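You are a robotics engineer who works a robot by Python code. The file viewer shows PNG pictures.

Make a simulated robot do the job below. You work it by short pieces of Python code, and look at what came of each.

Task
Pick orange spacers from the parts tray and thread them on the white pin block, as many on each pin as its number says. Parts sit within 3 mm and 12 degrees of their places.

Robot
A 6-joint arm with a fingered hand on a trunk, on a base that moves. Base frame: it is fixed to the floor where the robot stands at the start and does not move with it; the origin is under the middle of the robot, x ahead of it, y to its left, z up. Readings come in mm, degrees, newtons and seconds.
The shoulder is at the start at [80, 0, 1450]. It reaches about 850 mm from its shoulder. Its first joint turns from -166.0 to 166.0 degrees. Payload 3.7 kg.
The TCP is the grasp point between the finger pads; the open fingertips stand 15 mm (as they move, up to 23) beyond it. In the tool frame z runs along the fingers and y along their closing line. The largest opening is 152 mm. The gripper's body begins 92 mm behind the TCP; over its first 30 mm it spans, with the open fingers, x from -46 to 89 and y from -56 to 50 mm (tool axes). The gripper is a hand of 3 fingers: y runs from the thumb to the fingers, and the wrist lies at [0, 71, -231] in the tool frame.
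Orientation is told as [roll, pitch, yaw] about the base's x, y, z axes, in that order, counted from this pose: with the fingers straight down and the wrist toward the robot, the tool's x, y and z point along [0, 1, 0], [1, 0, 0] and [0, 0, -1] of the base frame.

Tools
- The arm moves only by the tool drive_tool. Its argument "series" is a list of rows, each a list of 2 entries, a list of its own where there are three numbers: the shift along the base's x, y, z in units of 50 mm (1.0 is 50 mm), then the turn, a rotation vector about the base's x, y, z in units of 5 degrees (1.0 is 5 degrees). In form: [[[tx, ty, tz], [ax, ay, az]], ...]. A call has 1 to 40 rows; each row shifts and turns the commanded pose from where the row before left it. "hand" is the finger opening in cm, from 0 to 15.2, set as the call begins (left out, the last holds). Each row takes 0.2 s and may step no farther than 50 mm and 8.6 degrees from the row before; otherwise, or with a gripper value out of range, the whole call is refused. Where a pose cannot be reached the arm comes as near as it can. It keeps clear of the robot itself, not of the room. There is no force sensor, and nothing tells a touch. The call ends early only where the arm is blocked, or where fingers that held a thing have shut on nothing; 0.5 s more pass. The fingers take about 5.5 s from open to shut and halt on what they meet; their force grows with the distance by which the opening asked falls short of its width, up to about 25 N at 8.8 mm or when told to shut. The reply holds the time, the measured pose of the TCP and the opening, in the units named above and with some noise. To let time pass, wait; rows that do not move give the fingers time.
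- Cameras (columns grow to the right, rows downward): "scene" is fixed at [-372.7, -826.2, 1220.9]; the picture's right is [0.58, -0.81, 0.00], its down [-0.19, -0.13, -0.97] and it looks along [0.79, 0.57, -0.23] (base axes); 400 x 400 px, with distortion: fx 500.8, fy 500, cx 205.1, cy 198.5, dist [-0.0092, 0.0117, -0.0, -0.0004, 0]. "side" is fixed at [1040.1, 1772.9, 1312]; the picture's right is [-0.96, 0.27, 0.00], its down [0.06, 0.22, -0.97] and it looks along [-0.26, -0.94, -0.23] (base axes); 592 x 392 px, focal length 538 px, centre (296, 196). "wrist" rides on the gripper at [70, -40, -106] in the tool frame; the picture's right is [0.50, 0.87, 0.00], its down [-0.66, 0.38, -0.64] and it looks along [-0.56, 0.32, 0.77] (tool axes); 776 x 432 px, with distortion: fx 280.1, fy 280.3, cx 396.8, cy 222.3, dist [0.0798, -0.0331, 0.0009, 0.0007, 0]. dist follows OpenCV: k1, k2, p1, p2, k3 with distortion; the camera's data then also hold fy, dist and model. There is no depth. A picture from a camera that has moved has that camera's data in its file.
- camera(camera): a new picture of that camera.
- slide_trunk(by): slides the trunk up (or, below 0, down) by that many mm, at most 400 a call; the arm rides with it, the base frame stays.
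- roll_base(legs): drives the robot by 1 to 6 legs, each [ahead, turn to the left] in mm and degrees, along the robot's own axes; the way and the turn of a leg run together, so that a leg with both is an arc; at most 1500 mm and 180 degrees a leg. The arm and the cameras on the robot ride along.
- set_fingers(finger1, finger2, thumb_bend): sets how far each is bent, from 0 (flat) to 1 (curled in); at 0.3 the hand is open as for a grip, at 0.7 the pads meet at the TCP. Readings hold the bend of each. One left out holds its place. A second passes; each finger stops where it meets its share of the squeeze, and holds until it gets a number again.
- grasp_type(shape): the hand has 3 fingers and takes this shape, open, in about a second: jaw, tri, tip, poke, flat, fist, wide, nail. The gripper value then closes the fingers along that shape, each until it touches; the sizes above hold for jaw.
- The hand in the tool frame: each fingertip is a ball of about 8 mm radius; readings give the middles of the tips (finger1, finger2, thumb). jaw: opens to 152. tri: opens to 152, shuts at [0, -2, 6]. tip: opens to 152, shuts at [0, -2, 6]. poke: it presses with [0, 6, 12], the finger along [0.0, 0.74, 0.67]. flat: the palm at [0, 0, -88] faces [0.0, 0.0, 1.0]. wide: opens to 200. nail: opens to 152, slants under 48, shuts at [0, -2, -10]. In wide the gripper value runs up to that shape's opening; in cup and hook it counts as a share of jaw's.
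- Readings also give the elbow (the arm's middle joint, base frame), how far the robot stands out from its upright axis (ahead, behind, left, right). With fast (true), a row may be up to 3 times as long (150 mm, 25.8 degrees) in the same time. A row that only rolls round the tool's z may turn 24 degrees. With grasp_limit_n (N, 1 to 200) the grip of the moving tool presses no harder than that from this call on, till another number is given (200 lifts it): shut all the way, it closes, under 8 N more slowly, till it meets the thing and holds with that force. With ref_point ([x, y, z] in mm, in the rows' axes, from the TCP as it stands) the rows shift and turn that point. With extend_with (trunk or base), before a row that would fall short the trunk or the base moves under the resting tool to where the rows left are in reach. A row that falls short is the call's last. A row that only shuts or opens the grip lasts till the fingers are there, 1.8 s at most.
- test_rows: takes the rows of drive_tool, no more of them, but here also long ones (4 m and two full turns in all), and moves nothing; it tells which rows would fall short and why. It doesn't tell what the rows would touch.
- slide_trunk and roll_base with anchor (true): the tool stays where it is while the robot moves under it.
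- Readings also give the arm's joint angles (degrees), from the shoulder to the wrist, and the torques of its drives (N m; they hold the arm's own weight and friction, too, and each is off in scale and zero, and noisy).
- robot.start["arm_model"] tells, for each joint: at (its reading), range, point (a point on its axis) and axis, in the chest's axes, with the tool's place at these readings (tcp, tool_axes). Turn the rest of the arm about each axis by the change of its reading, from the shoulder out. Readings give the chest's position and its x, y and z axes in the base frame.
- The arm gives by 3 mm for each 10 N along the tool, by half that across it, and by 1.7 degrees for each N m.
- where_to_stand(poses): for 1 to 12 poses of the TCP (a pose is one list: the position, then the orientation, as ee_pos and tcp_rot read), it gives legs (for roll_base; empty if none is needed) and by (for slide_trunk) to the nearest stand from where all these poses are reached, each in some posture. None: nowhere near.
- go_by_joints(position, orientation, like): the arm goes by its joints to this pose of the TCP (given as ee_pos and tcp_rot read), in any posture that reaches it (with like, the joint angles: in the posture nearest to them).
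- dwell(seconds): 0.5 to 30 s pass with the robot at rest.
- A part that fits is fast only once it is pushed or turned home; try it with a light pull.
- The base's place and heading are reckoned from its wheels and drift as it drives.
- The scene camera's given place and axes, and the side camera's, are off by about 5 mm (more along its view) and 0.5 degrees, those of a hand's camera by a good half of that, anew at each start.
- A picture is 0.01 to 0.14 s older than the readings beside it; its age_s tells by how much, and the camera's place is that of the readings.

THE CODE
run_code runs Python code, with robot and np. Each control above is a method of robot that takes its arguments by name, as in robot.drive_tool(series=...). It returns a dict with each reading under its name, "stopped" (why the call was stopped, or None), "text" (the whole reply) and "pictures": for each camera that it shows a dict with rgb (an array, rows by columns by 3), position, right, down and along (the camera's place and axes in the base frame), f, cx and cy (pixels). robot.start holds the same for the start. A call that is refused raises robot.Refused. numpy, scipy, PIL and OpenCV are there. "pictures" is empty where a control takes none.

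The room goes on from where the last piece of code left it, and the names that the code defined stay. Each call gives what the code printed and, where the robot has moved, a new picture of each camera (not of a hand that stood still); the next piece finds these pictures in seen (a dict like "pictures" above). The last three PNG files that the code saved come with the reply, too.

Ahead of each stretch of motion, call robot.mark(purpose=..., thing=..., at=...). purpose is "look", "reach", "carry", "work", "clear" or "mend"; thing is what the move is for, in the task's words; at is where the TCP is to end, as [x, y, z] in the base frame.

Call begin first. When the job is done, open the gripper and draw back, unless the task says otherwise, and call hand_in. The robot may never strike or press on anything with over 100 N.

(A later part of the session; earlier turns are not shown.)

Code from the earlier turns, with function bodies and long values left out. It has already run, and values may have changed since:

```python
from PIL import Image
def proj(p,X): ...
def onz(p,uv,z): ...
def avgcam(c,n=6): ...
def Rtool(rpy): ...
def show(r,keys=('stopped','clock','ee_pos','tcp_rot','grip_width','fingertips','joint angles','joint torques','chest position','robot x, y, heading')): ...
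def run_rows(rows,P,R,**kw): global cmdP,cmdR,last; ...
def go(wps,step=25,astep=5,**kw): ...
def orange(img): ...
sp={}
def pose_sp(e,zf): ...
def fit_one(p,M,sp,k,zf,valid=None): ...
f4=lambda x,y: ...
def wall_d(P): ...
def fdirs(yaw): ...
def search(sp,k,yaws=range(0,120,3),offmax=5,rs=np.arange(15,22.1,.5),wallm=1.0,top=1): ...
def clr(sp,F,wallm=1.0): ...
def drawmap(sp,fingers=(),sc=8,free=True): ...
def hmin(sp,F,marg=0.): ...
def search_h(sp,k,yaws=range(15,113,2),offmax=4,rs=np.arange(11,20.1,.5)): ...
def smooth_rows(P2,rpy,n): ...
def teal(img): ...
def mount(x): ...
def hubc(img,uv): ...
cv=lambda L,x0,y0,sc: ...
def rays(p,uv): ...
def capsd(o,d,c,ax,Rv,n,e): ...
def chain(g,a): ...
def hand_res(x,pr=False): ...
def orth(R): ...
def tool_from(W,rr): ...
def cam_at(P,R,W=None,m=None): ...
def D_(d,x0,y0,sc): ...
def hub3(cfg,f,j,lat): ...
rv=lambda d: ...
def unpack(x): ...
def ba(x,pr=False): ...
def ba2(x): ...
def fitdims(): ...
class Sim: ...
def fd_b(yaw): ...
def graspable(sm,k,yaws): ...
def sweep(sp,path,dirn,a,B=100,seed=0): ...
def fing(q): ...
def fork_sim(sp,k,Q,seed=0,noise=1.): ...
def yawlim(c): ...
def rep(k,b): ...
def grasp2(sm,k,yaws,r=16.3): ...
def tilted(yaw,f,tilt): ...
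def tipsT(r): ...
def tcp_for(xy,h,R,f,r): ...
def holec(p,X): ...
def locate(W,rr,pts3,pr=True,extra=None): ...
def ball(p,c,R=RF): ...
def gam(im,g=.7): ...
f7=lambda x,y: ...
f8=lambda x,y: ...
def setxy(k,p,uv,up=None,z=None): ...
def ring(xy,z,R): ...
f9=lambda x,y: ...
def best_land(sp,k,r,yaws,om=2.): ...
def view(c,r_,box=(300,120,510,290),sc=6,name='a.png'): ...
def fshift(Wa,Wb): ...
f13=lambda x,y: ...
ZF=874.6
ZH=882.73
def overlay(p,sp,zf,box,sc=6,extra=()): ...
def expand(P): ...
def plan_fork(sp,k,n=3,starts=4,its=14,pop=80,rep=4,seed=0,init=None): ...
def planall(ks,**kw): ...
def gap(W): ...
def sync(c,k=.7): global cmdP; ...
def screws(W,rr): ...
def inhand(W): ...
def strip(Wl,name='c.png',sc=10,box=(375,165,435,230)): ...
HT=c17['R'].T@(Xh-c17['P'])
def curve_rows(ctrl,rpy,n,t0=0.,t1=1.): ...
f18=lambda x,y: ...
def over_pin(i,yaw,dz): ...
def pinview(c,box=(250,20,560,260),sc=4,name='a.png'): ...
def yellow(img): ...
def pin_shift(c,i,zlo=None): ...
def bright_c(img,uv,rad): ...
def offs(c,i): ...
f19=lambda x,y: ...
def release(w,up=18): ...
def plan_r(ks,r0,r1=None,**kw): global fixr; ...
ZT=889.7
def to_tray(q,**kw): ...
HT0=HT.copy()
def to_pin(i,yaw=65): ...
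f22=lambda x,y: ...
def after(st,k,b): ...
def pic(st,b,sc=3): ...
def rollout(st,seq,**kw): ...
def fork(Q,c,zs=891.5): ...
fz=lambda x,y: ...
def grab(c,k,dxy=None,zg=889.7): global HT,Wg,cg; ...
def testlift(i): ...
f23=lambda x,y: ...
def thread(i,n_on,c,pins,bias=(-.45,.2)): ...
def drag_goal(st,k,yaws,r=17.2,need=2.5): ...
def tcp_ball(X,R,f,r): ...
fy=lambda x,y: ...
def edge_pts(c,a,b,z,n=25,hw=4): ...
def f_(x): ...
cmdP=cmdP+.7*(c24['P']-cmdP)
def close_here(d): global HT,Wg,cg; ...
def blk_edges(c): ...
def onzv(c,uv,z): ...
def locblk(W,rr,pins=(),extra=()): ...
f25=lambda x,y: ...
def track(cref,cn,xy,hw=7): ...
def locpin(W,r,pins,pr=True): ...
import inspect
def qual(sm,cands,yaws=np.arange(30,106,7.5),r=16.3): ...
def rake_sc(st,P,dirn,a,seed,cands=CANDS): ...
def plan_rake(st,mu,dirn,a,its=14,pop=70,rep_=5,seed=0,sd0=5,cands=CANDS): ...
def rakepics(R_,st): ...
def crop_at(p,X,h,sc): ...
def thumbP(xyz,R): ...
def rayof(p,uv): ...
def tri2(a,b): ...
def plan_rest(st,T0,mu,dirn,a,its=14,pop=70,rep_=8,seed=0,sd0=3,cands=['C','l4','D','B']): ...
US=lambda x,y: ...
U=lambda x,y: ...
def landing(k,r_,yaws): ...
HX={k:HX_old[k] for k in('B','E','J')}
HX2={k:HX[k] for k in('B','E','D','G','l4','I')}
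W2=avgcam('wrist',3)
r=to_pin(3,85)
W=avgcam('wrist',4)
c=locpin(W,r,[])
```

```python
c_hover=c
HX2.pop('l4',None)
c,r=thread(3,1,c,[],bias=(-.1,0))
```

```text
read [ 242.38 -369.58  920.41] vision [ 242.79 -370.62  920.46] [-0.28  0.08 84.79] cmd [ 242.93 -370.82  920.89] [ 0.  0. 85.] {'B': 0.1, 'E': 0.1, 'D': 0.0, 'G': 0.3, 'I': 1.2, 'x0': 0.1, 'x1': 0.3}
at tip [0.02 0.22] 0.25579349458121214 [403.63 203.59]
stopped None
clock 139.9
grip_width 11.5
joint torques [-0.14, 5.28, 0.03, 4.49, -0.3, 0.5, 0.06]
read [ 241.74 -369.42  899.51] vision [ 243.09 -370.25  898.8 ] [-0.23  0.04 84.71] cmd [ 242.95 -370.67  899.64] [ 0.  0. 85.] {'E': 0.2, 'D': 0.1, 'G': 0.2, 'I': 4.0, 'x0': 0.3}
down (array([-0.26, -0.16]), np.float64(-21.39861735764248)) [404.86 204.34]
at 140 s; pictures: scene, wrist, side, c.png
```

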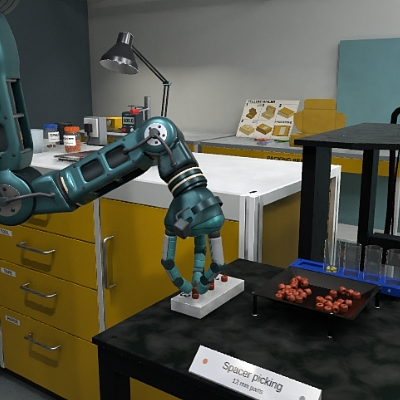

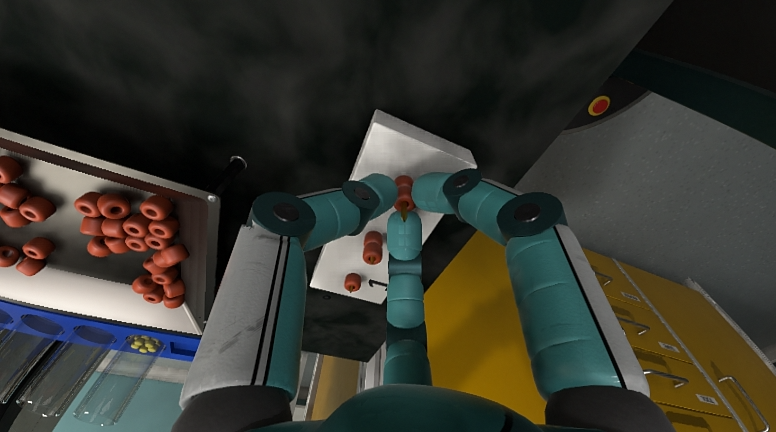

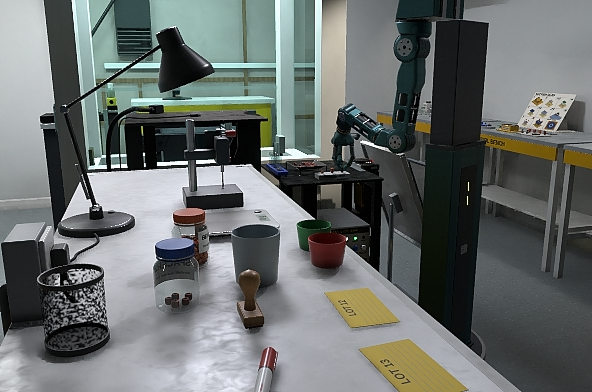

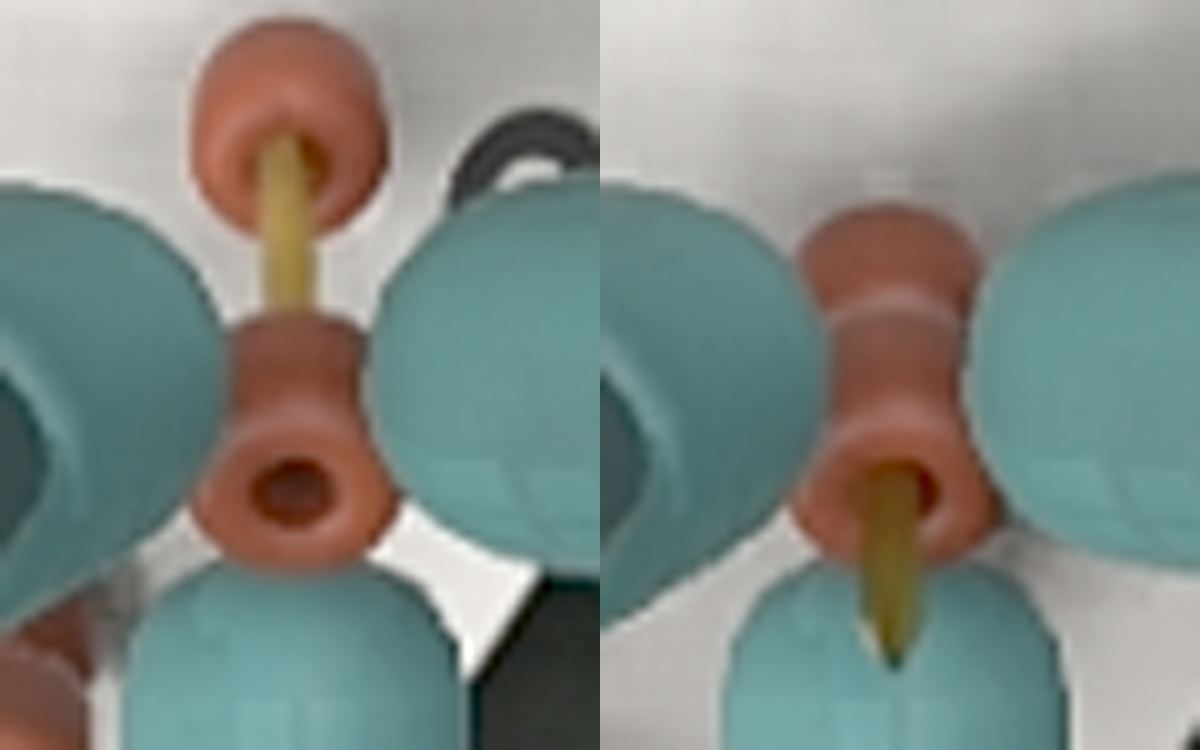

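```python
X=np.array([sp['l9']['x'],sp['l9']['y'],ZH]);print(proj(c_hover,X))
Image.fromarray(gam(overlay(c_hover,sp,ZF,(0,110,160,260),7))).save('a.png')
```

```text
[ 77.64 219.89]
at 140 s; pictures: a.png
```

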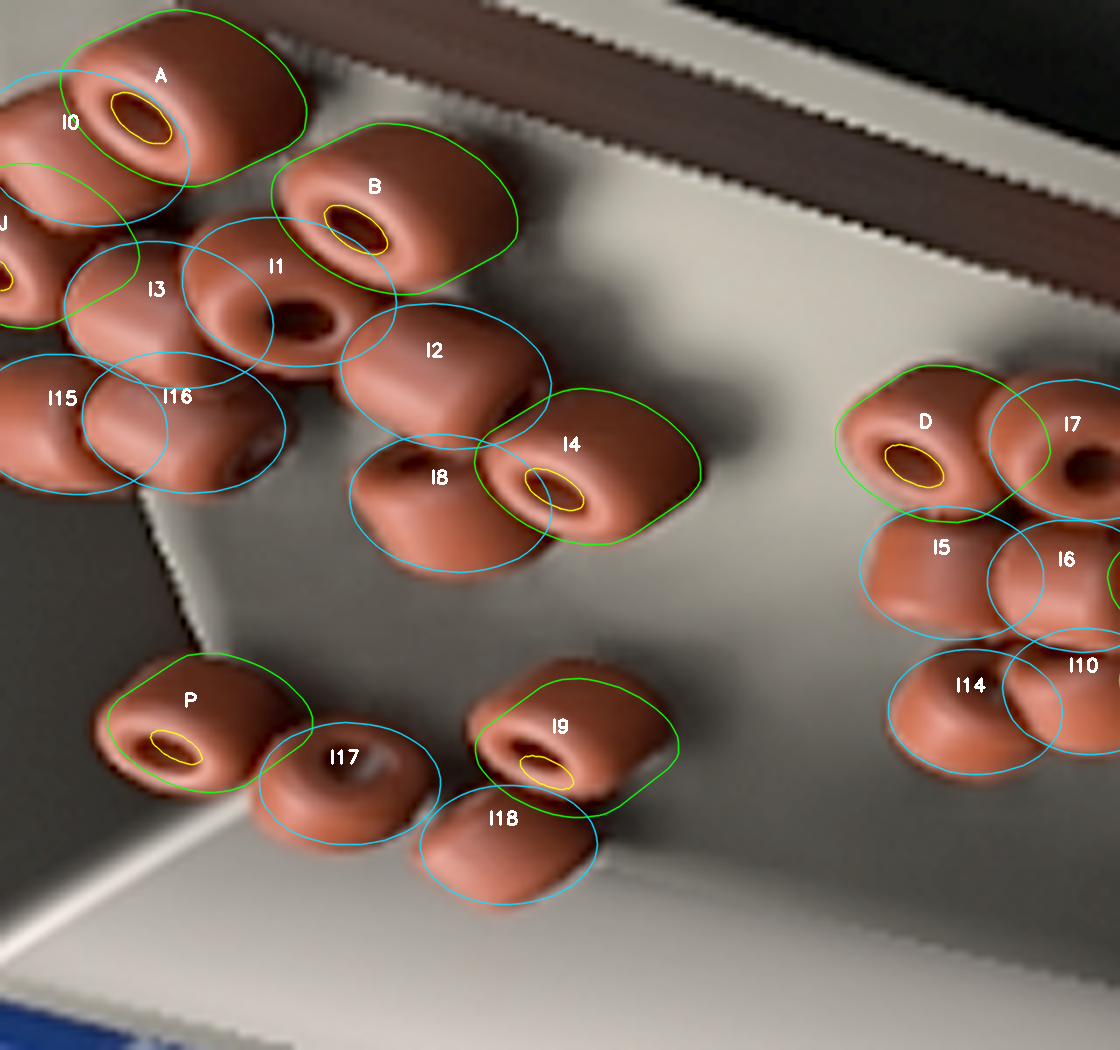

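```python
setxy('l9',c_hover,cv([(538,752)],0,110,7)[0]);print(sp['l9'])
print(landing('l9',17.2,range(40,115,5)),yawlim([sp['l9']['x'],sp['l9']['y']]))
```

```text
{'x': np.float64(375.1052169802105), 'y': np.float64(-555.814427822759), 'up': True, 'th': np.float64(3.176585491523344)}
{40: -13.7, 45: -11.4, 50: -9.3, 55: -7.5, 60: -5.8, 65: -4.2, 70: -2.6, 75: -1.1, 80: 0.4, 85: 1.9, 90: 2.9, 95: 1.2, 100: -0.4, 105: -2.1, 110: -3.8} (52.51604027831671, 109.23121729074329)
at 140 s; pictures: none, as the robot has not moved
```

```python
r=release(1.8,up=28)
Wr=avgcam('wrist',2);strip([Wr],box=(355,130,455,250))
q=np.array([sp['l9']['x'],sp['l9']['y']])-(Rtool([0,0,88])@HT0)[:2]
robot.mark(purpose='reach',thing='orange spacer',at=[*q.tolist(),ZT])
r=to_tray([*q,88]);show(r,('stopped','clock','grip_width'))
W=avgcam('wrist',3);c=locate(W,r,HX);view(c,17.2,(300,120,510,290),6)
```

```text
stopped None
clock 144.9
grip_width 18.1
read [ 373.53 -555.27  904.67] vision [ 374.08 -555.27  905.33] [-0.35 -0.03 87.84] cmd [ 374.21 -555.92  904.7 ] [ 0.  0. 88.] {'B': 0.1, 'E': 0.0, 'J': 0.0, 'D': 0.1, 'G': 0.4, 'l4': 0.1}
tips [[359.6, -546.1], [389.3, -547.2], [373.5, -572.5]] [16.19 16.38 16.27]
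at 145 s; pictures: scene, wrist, side, c.png, a.png
```

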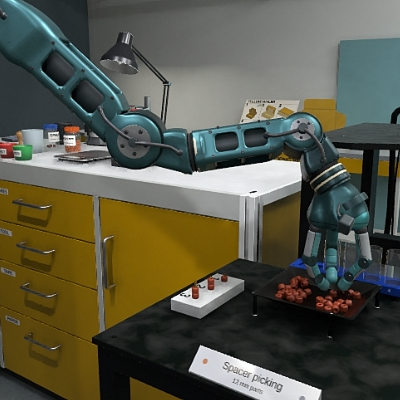

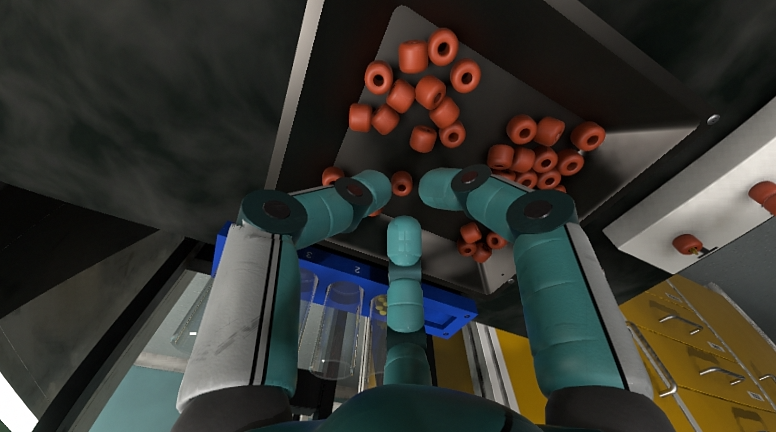

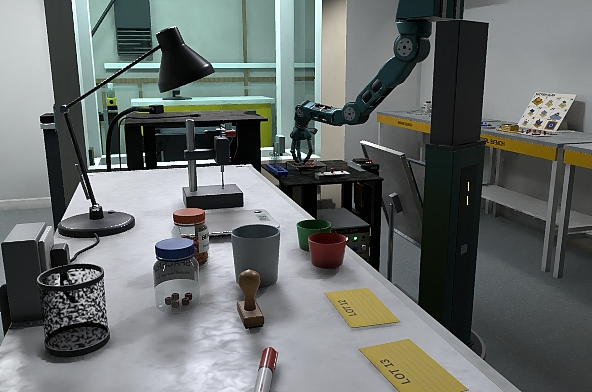

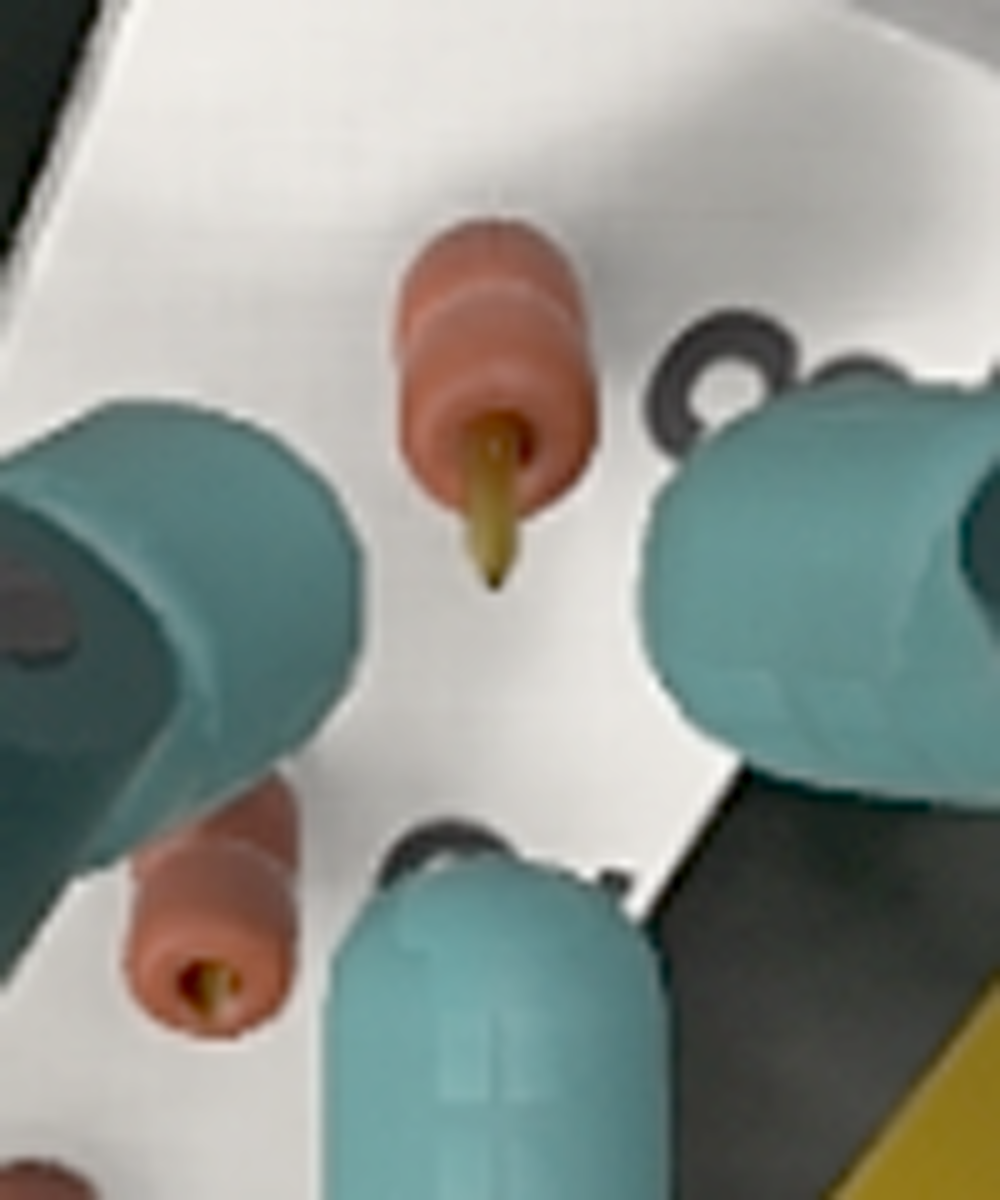

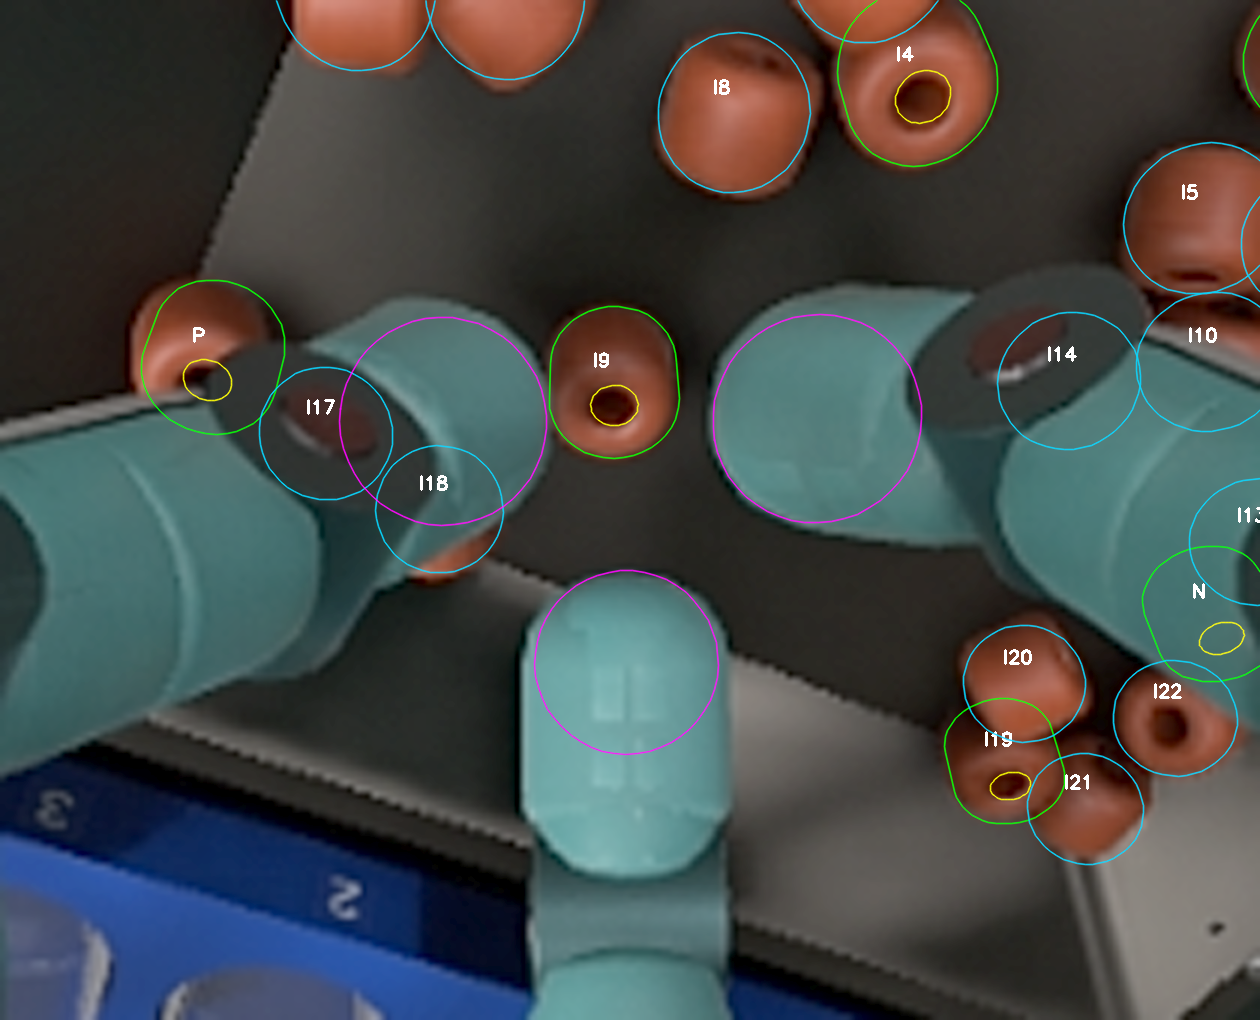

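```python
k='l9'
setxy(k,c,holec(c,np.array([sp[k]['x'],sp[k]['y'],ZH])))
d=np.array([sp[k]['x'],sp[k]['y']])-(c['P']+c['R']@HT0)[:2];print(d)
r=go([(np.r_[cmdP[:2]+.9*d,890.3],None,4)])
W=avgcam('wrist',2);c=locate(W,r,HX);setxy(k,c,inhand(W)[0])
d=np.array([sp[k]['x'],sp[k]['y']])-(c['P']+c['R']@HT0)[:2];dz=889.7-(.5*c['P'][2]+.5*cmdP[2]);print(d,dz)
if np.linalg.norm(d)<2:
    r=close_here(np.r_[d,dz]);strip([W,Wg])
else: strip([W])
```

```text
[ 0.3  -1.44]
read [ 373.68 -555.28  889.52] vision [ 374.79 -556.18  890.67] [-0.3  -0.1  87.87] cmd [ 374.48 -557.21  890.3 ] [ 0.  0. 88.] {'B': 0.1, 'E': 0.1, 'J': 0.1, 'D': 0.3, 'G': 0.3, 'l4': 0.2}
[-0.35  0.03] -0.7847857398539873
stopped None
clock 147.1
grip_width 10.2
fingertips [[11.1, 5.3, 5.3], [-10.6, 6.4, 6.5], [0.0, -12.6, 5.6]]
joint torques [-0.31, 13.44, -0.06, 4.35, -0.35, 0.42, 0.06]
read [ 373.76 -555.17  889.22] vision [ 374.89 -556.26  889.68] [-0.34 -0.06 87.89] cmd [ 374.13 -557.18  889.52] [ 0.  0. 88.] {'B': 0.0, 'E': 0.1, 'J': 0.0, 'D': 0.2, 'G': 0.3, 'l4': 0.1}
[402.92 204.31] HT [-0.89 -0.24  6.95] gap 13.25
at 147 s; pictures: scene, wrist, side, c.png
```

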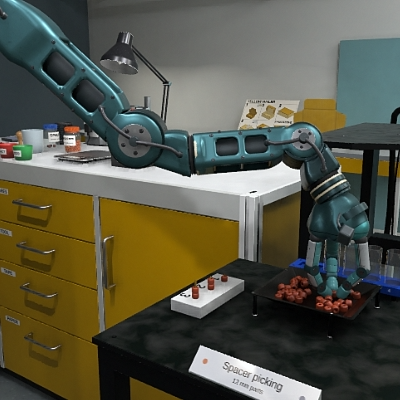

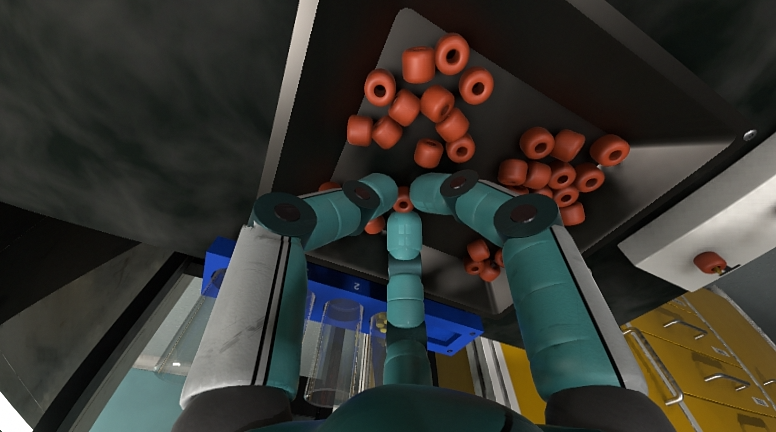

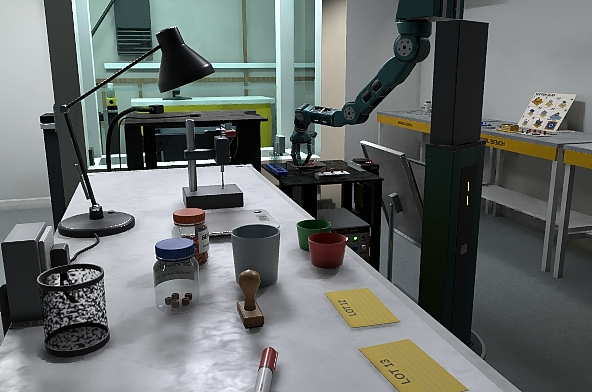

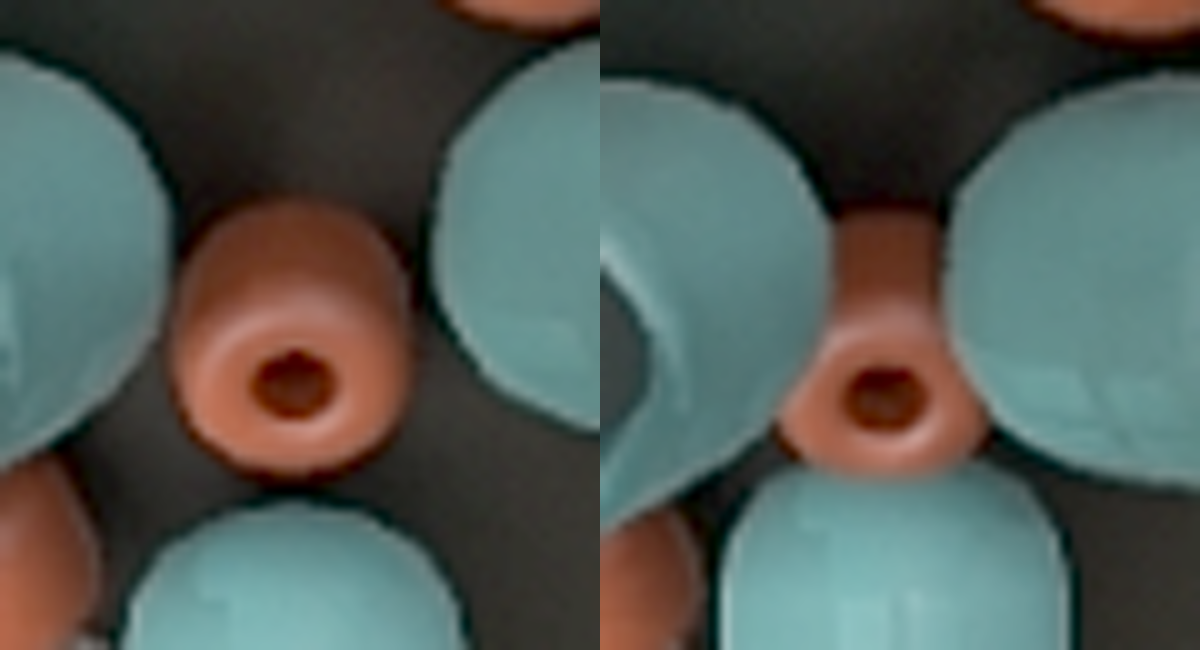

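```python
r,W,d=testlift(3)
if d<1.0:
    del sp['l9']
    r=to_pin(3,85);show(r,('stopped','clock','grip_width'))
    W=avgcam('wrist',4);c=locpin(W,r,[]);print(offs(c,3),inhand(W),gap(W))
    pinview(c,(355,130,455,240),9,name='a.png')
```

```text
shift px 0.30388588193875377 13.625 10.3
stopped None
clock 151.7
grip_width 9.4
read [ 241.65 -368.58  931.22] vision [ 242.45 -369.66  930.71] [-0.18 -0.   85.  ] cmd [ 242.53 -370.07  931.4 ] [ 0.  0. 85.] {'B': 0.1, 'E': 0.1, 'D': 0.1, 'G': 0.2, 'I': 0.5, 'x0': 0.1, 'x1': 0.4}
(array([ 0.12, -0.43]), np.float64(10.859252106036479)) (array([402.46, 203.48]), array([-0.47, -0.76,  6.81])) 13.875
at 152 s; pictures: scene, wrist, side, c.png, a.png
```

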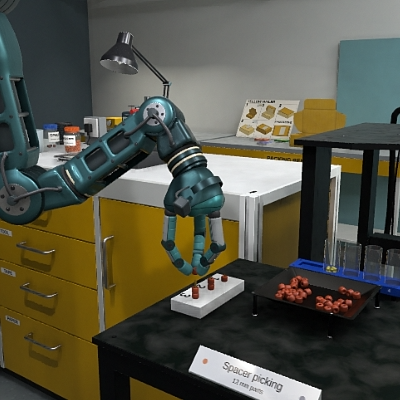

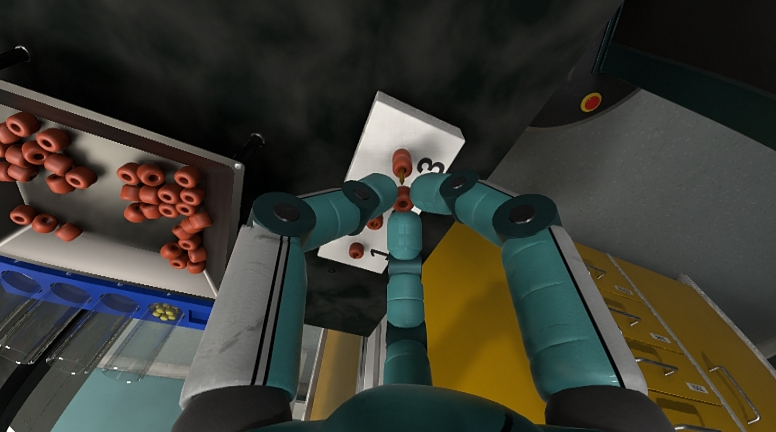

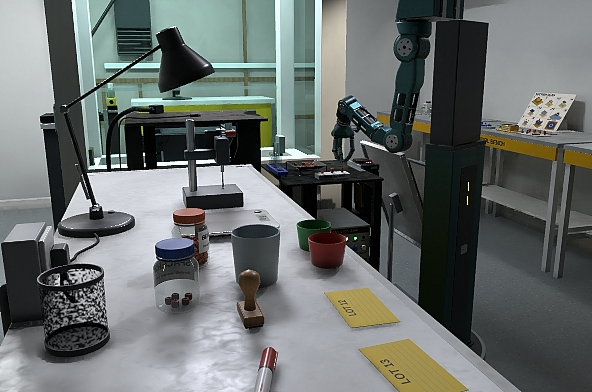

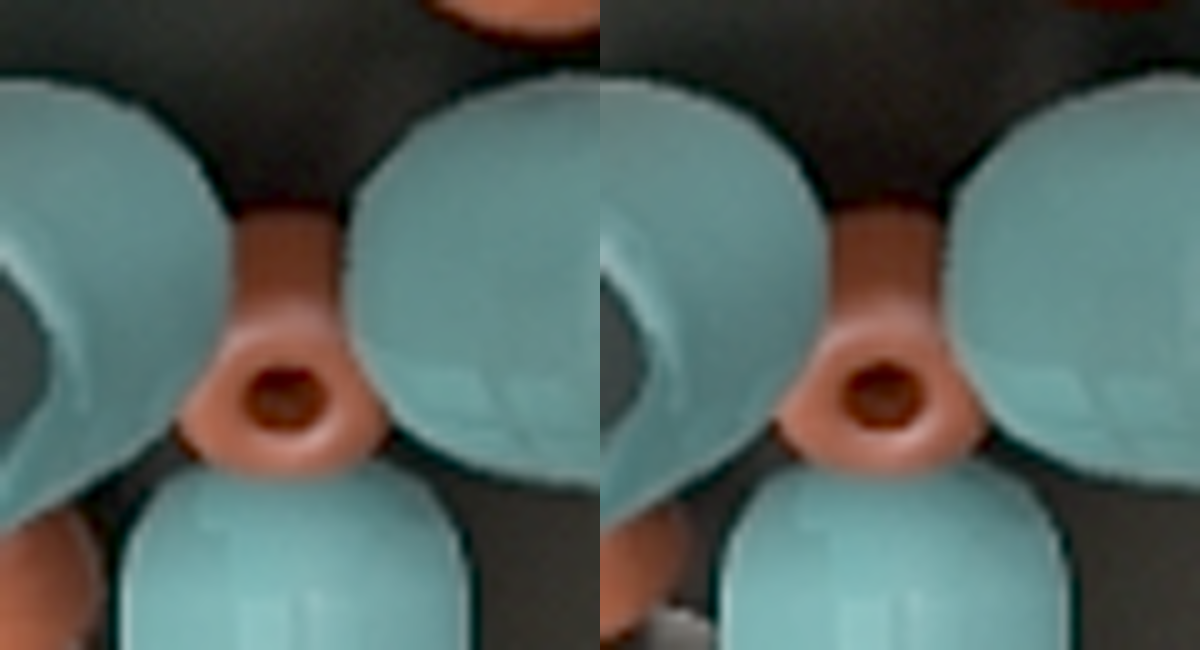

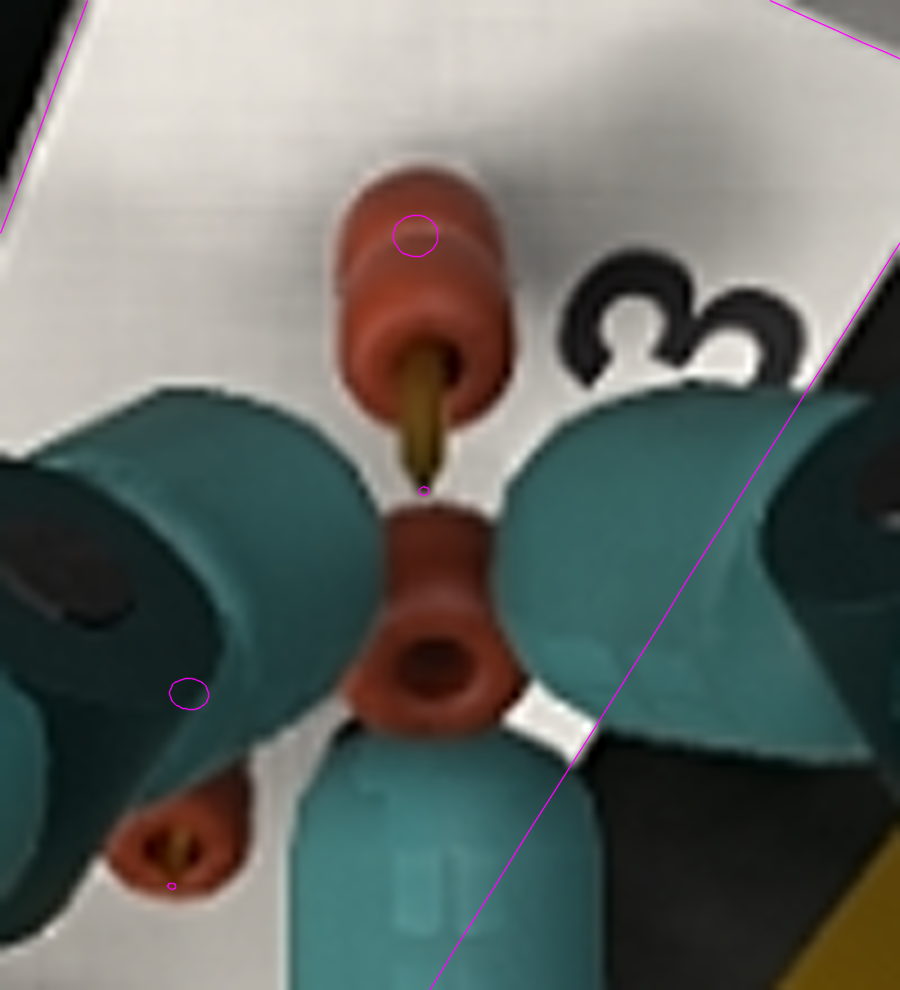

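```python
zh=(c['P']+c['R']@HT)[2];HT=c['R'].T@(onz(c,inhand(W)[0],zh)-c['P']);print(HT,offs(c,3))
HX2.pop('I',None)
c,r=thread(3,2,c,[],bias=(-.15,0))
```

```text
[-0.56 -0.71  6.95] (array([0.48, 0.  ]), np.float64(10.859252106036479))
read [ 243.42 -369.22  922.8 ] vision [ 243.17 -369.36  922.2 ] [-0.08 -0.06 85.03] cmd [ 242.87 -370.07  921.75] [ 0.  0. 85.] {'B': 0.1, 'E': 0.1, 'D': 0.2, 'G': 0.2, 'x0': 0.0, 'x1': 0.2}
at tip [-0.21 -0.31] 2.343426048558058 [402.54 203.63]
stopped None
clock 154.1
grip_width 6.3
joint torques [0.06, 3.67, 0.15, 2.76, -0.17, 0.31, 0.09]
read [ 242.97 -369.73  910.94] vision [ 243.54 -369.83  911.06] [-0.2   0.26 84.97] cmd [ 242.72 -370.28  908.4 ] [ 0.  0. 85.] {'E': 0.1, 'D': 0.1, 'G': 0.3, 'x0': 0.1, 'x1': 0.2}
down (array([-0.61,  0.24]), np.float64(-8.787127044492081)) [404.23 203.7 ]
at 154 s; pictures: scene, wrist, side, c.png
```

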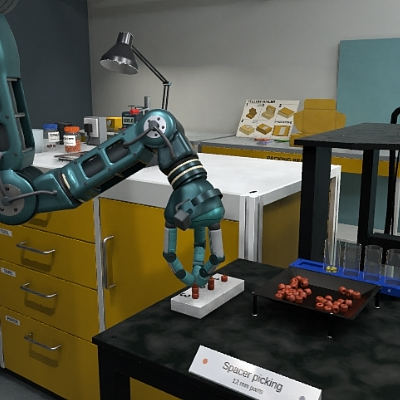

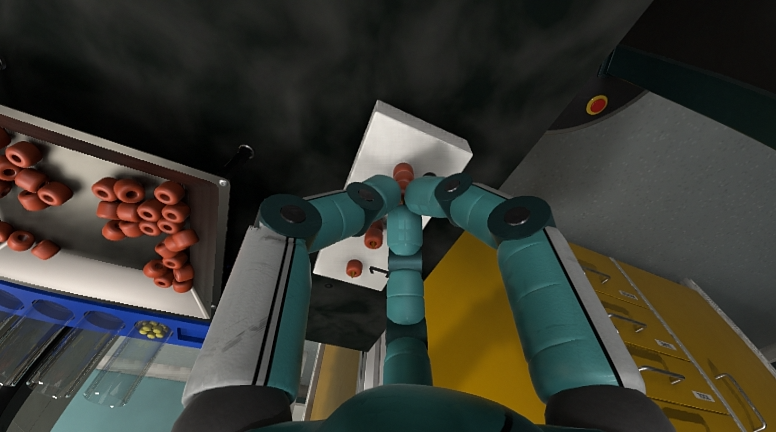

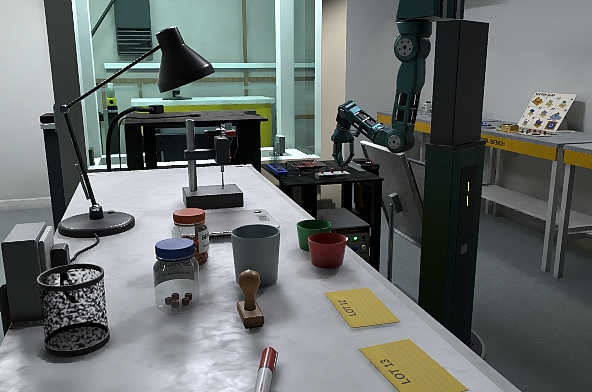

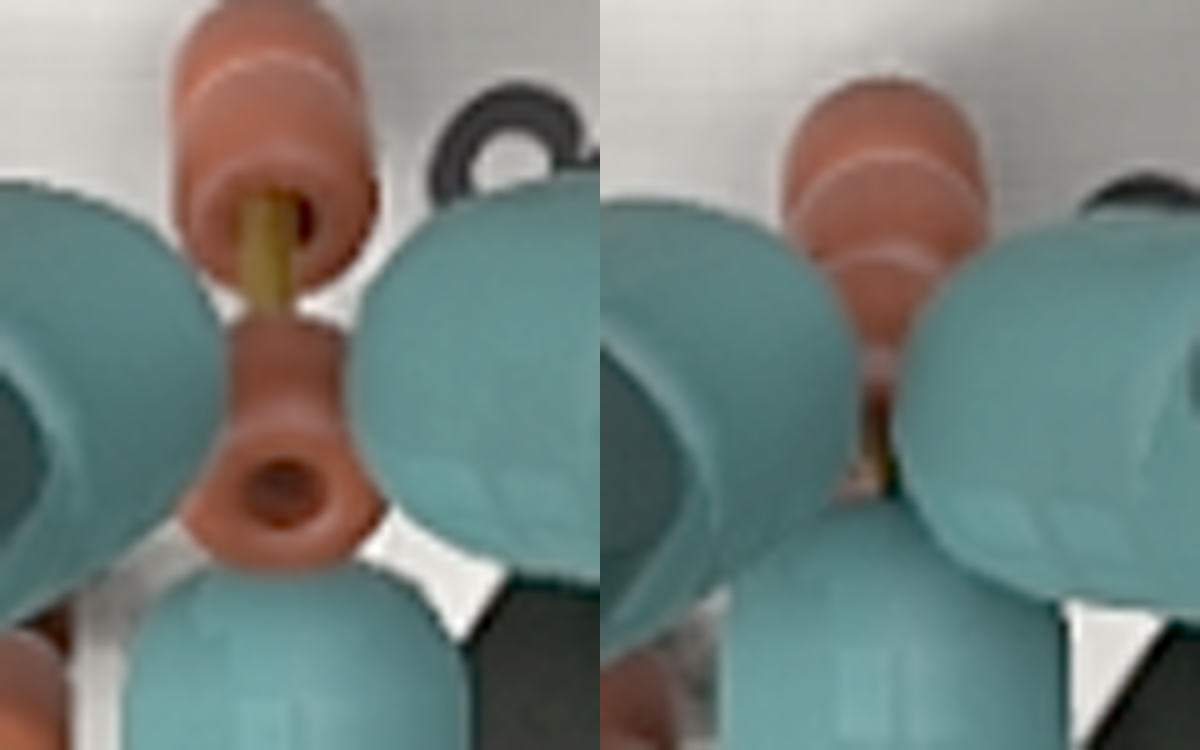

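```python
Pend=np.array([232.,-358,1005])
robot.mark(purpose='clear',thing='orange spacer on its pin',at=Pend.tolist())
P0=cmdP.copy();pre=[[[0,0,2/50],[0,0,0]],[[0,0,1/50],[0,0,0]],[[0,0,1/50],[0,0,0]]]
cmdP=P0+[0,0,4];rows,Pn,Rn=curve_rows([cmdP+[0,0,60],Pend],None,9);cmdP=P0
t=robot.test_rows(series=pre+rows)['text'];assert 'every row' in t,t
r=run_rows(pre+rows,Pn,Rn,hand=7);show(r)
W=avgcam('wrist',4);c=locpin(W,r,[])
pinview(c,(310,40,490,220),6,name='a.png')
S2=avgcam('scene',5);Image.fromarray(crop_at(S2,[320,-460,885],(120,50),6)).save('b.png')
Image.fromarray(crop_at(S2,[288,-370,885],(40,28),14)).save('c.png')
```

```text
stopped None
clock 156.7
ee_pos [231.6, -357.1, 1005.4]
tcp_rot [-0.2, 0.0, 84.9]
grip_width 70.1
fingertips [[36.4, 21.5, 5.7], [-36.8, 22.2, 5.6], [0.4, -42.5, 5.5]]
joint angles [-4.2, 7.3, 0.0, 136.6, -25.2, -108.8, -156.8]
joint torques [-0.33, 6.65, 0.02, 3.75, -0.26, 0.4, 0.0]
chest position [53.1, -1.1, 1377.8]
robot x, y, heading [55.5, 1.2, -60.2]
read [ 231.89 -357.51 1005.36] vision [ 232.24 -358.03 1004.17] [-0.18  0.01 84.99] cmd [ 232. -358. 1005.] [ 0.  0. 85.] {'B': 0.1, 'E': 0.2, 'D': 0.2, 'G': 0.2, 'x0': 0.5, 'x1': 1.6}
at 157 s; pictures: scene, wrist, side, a.png, b.png, c.png
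```

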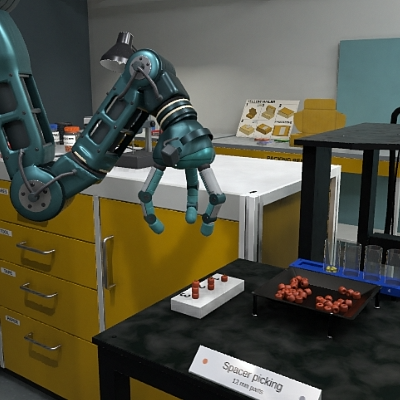

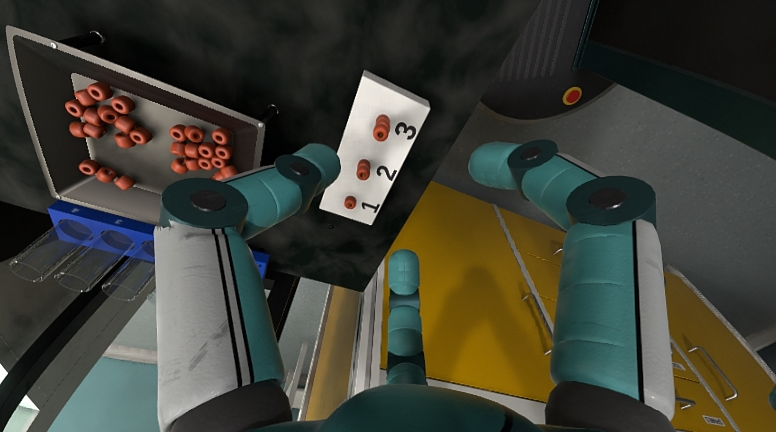

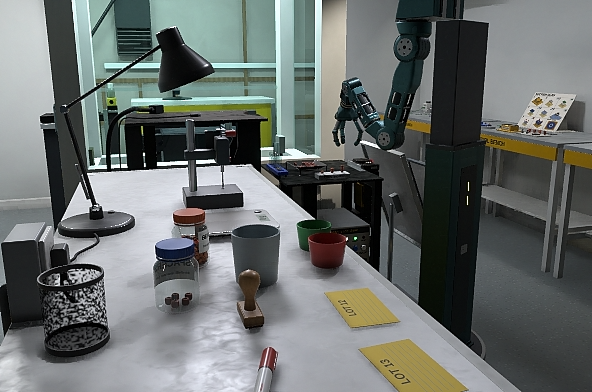

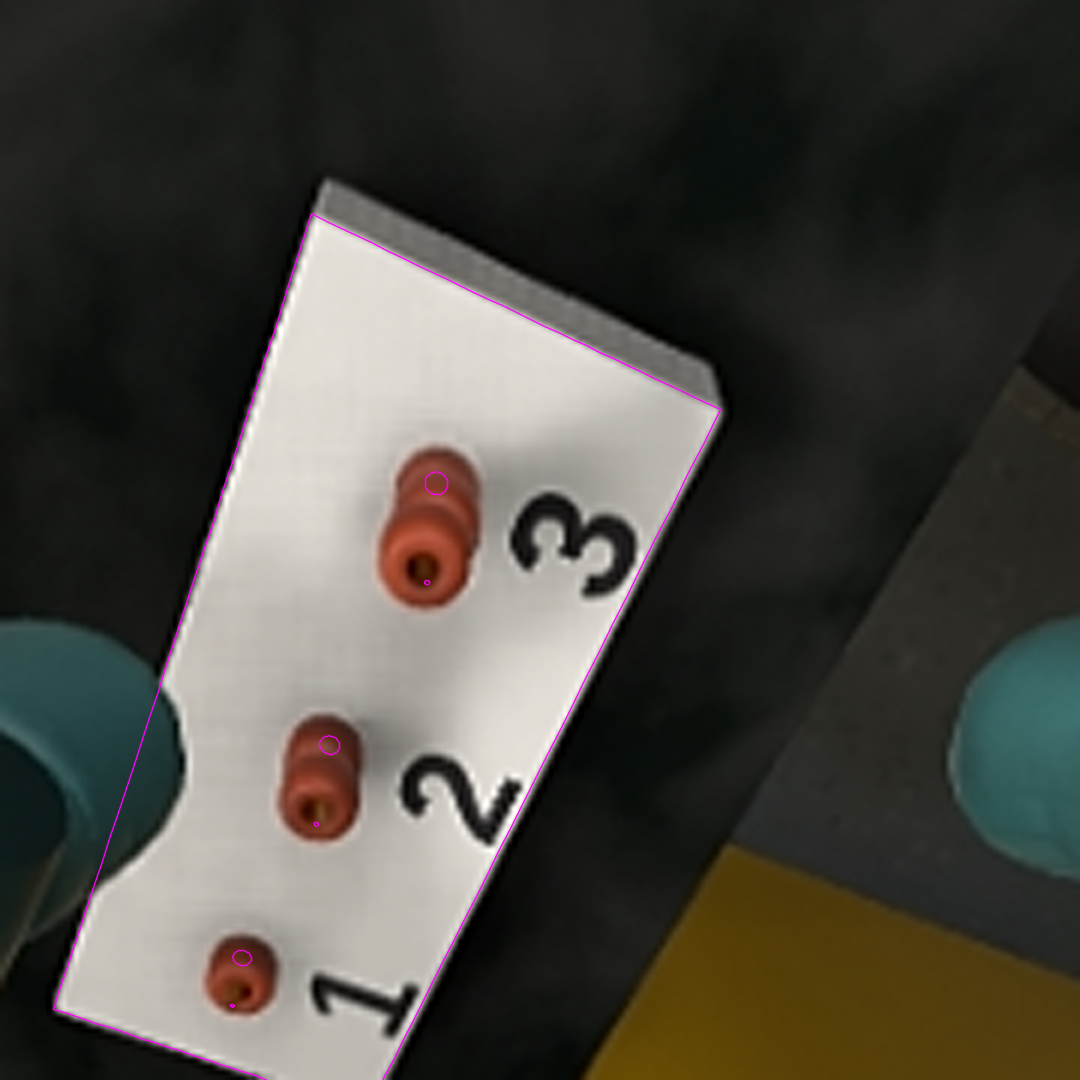

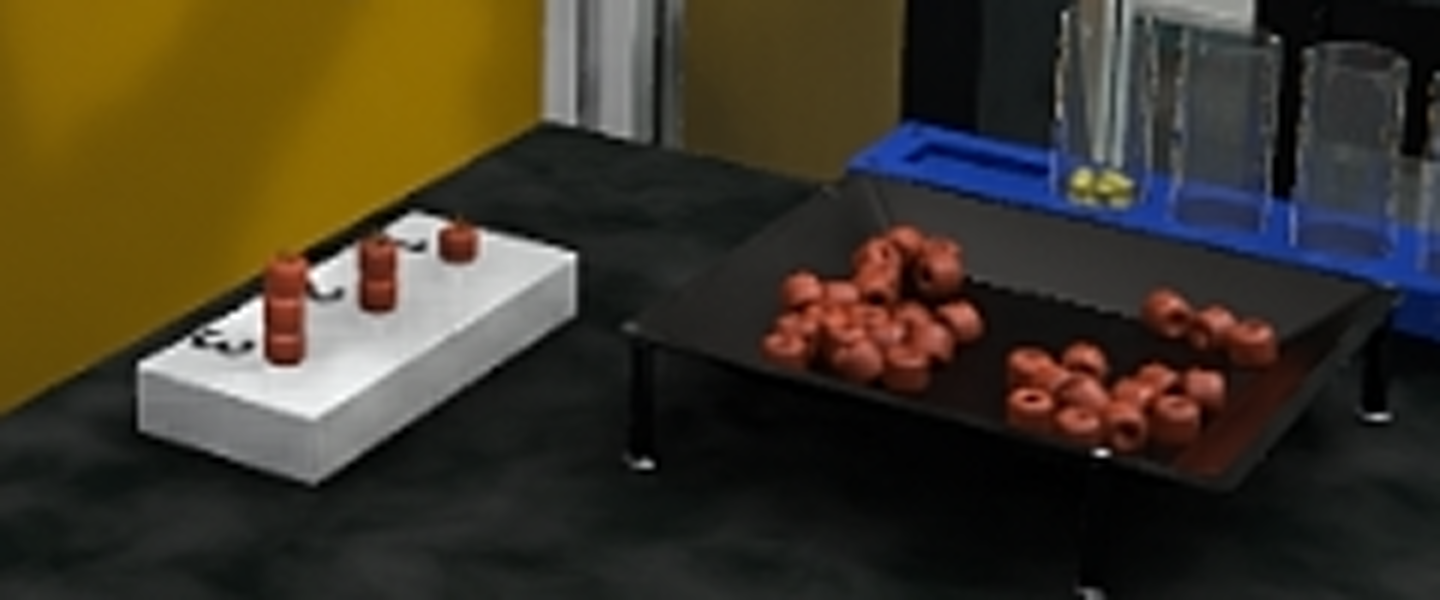

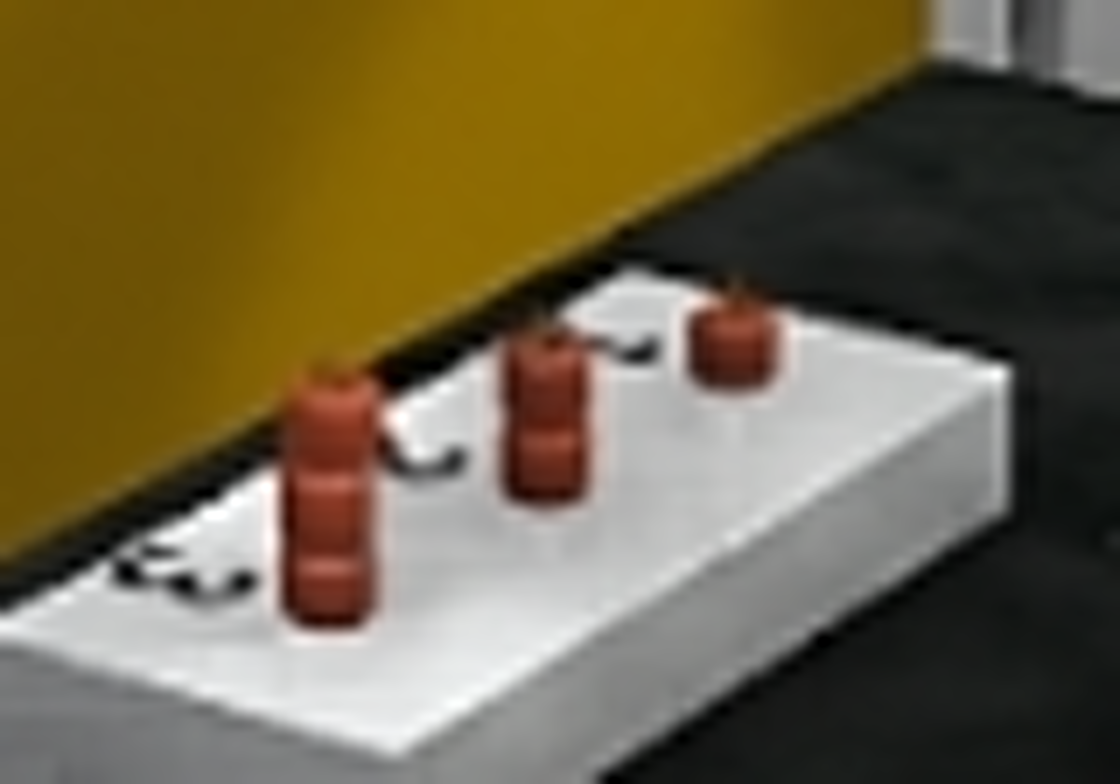

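Request:
hand_in()

```text
Handed in.
```

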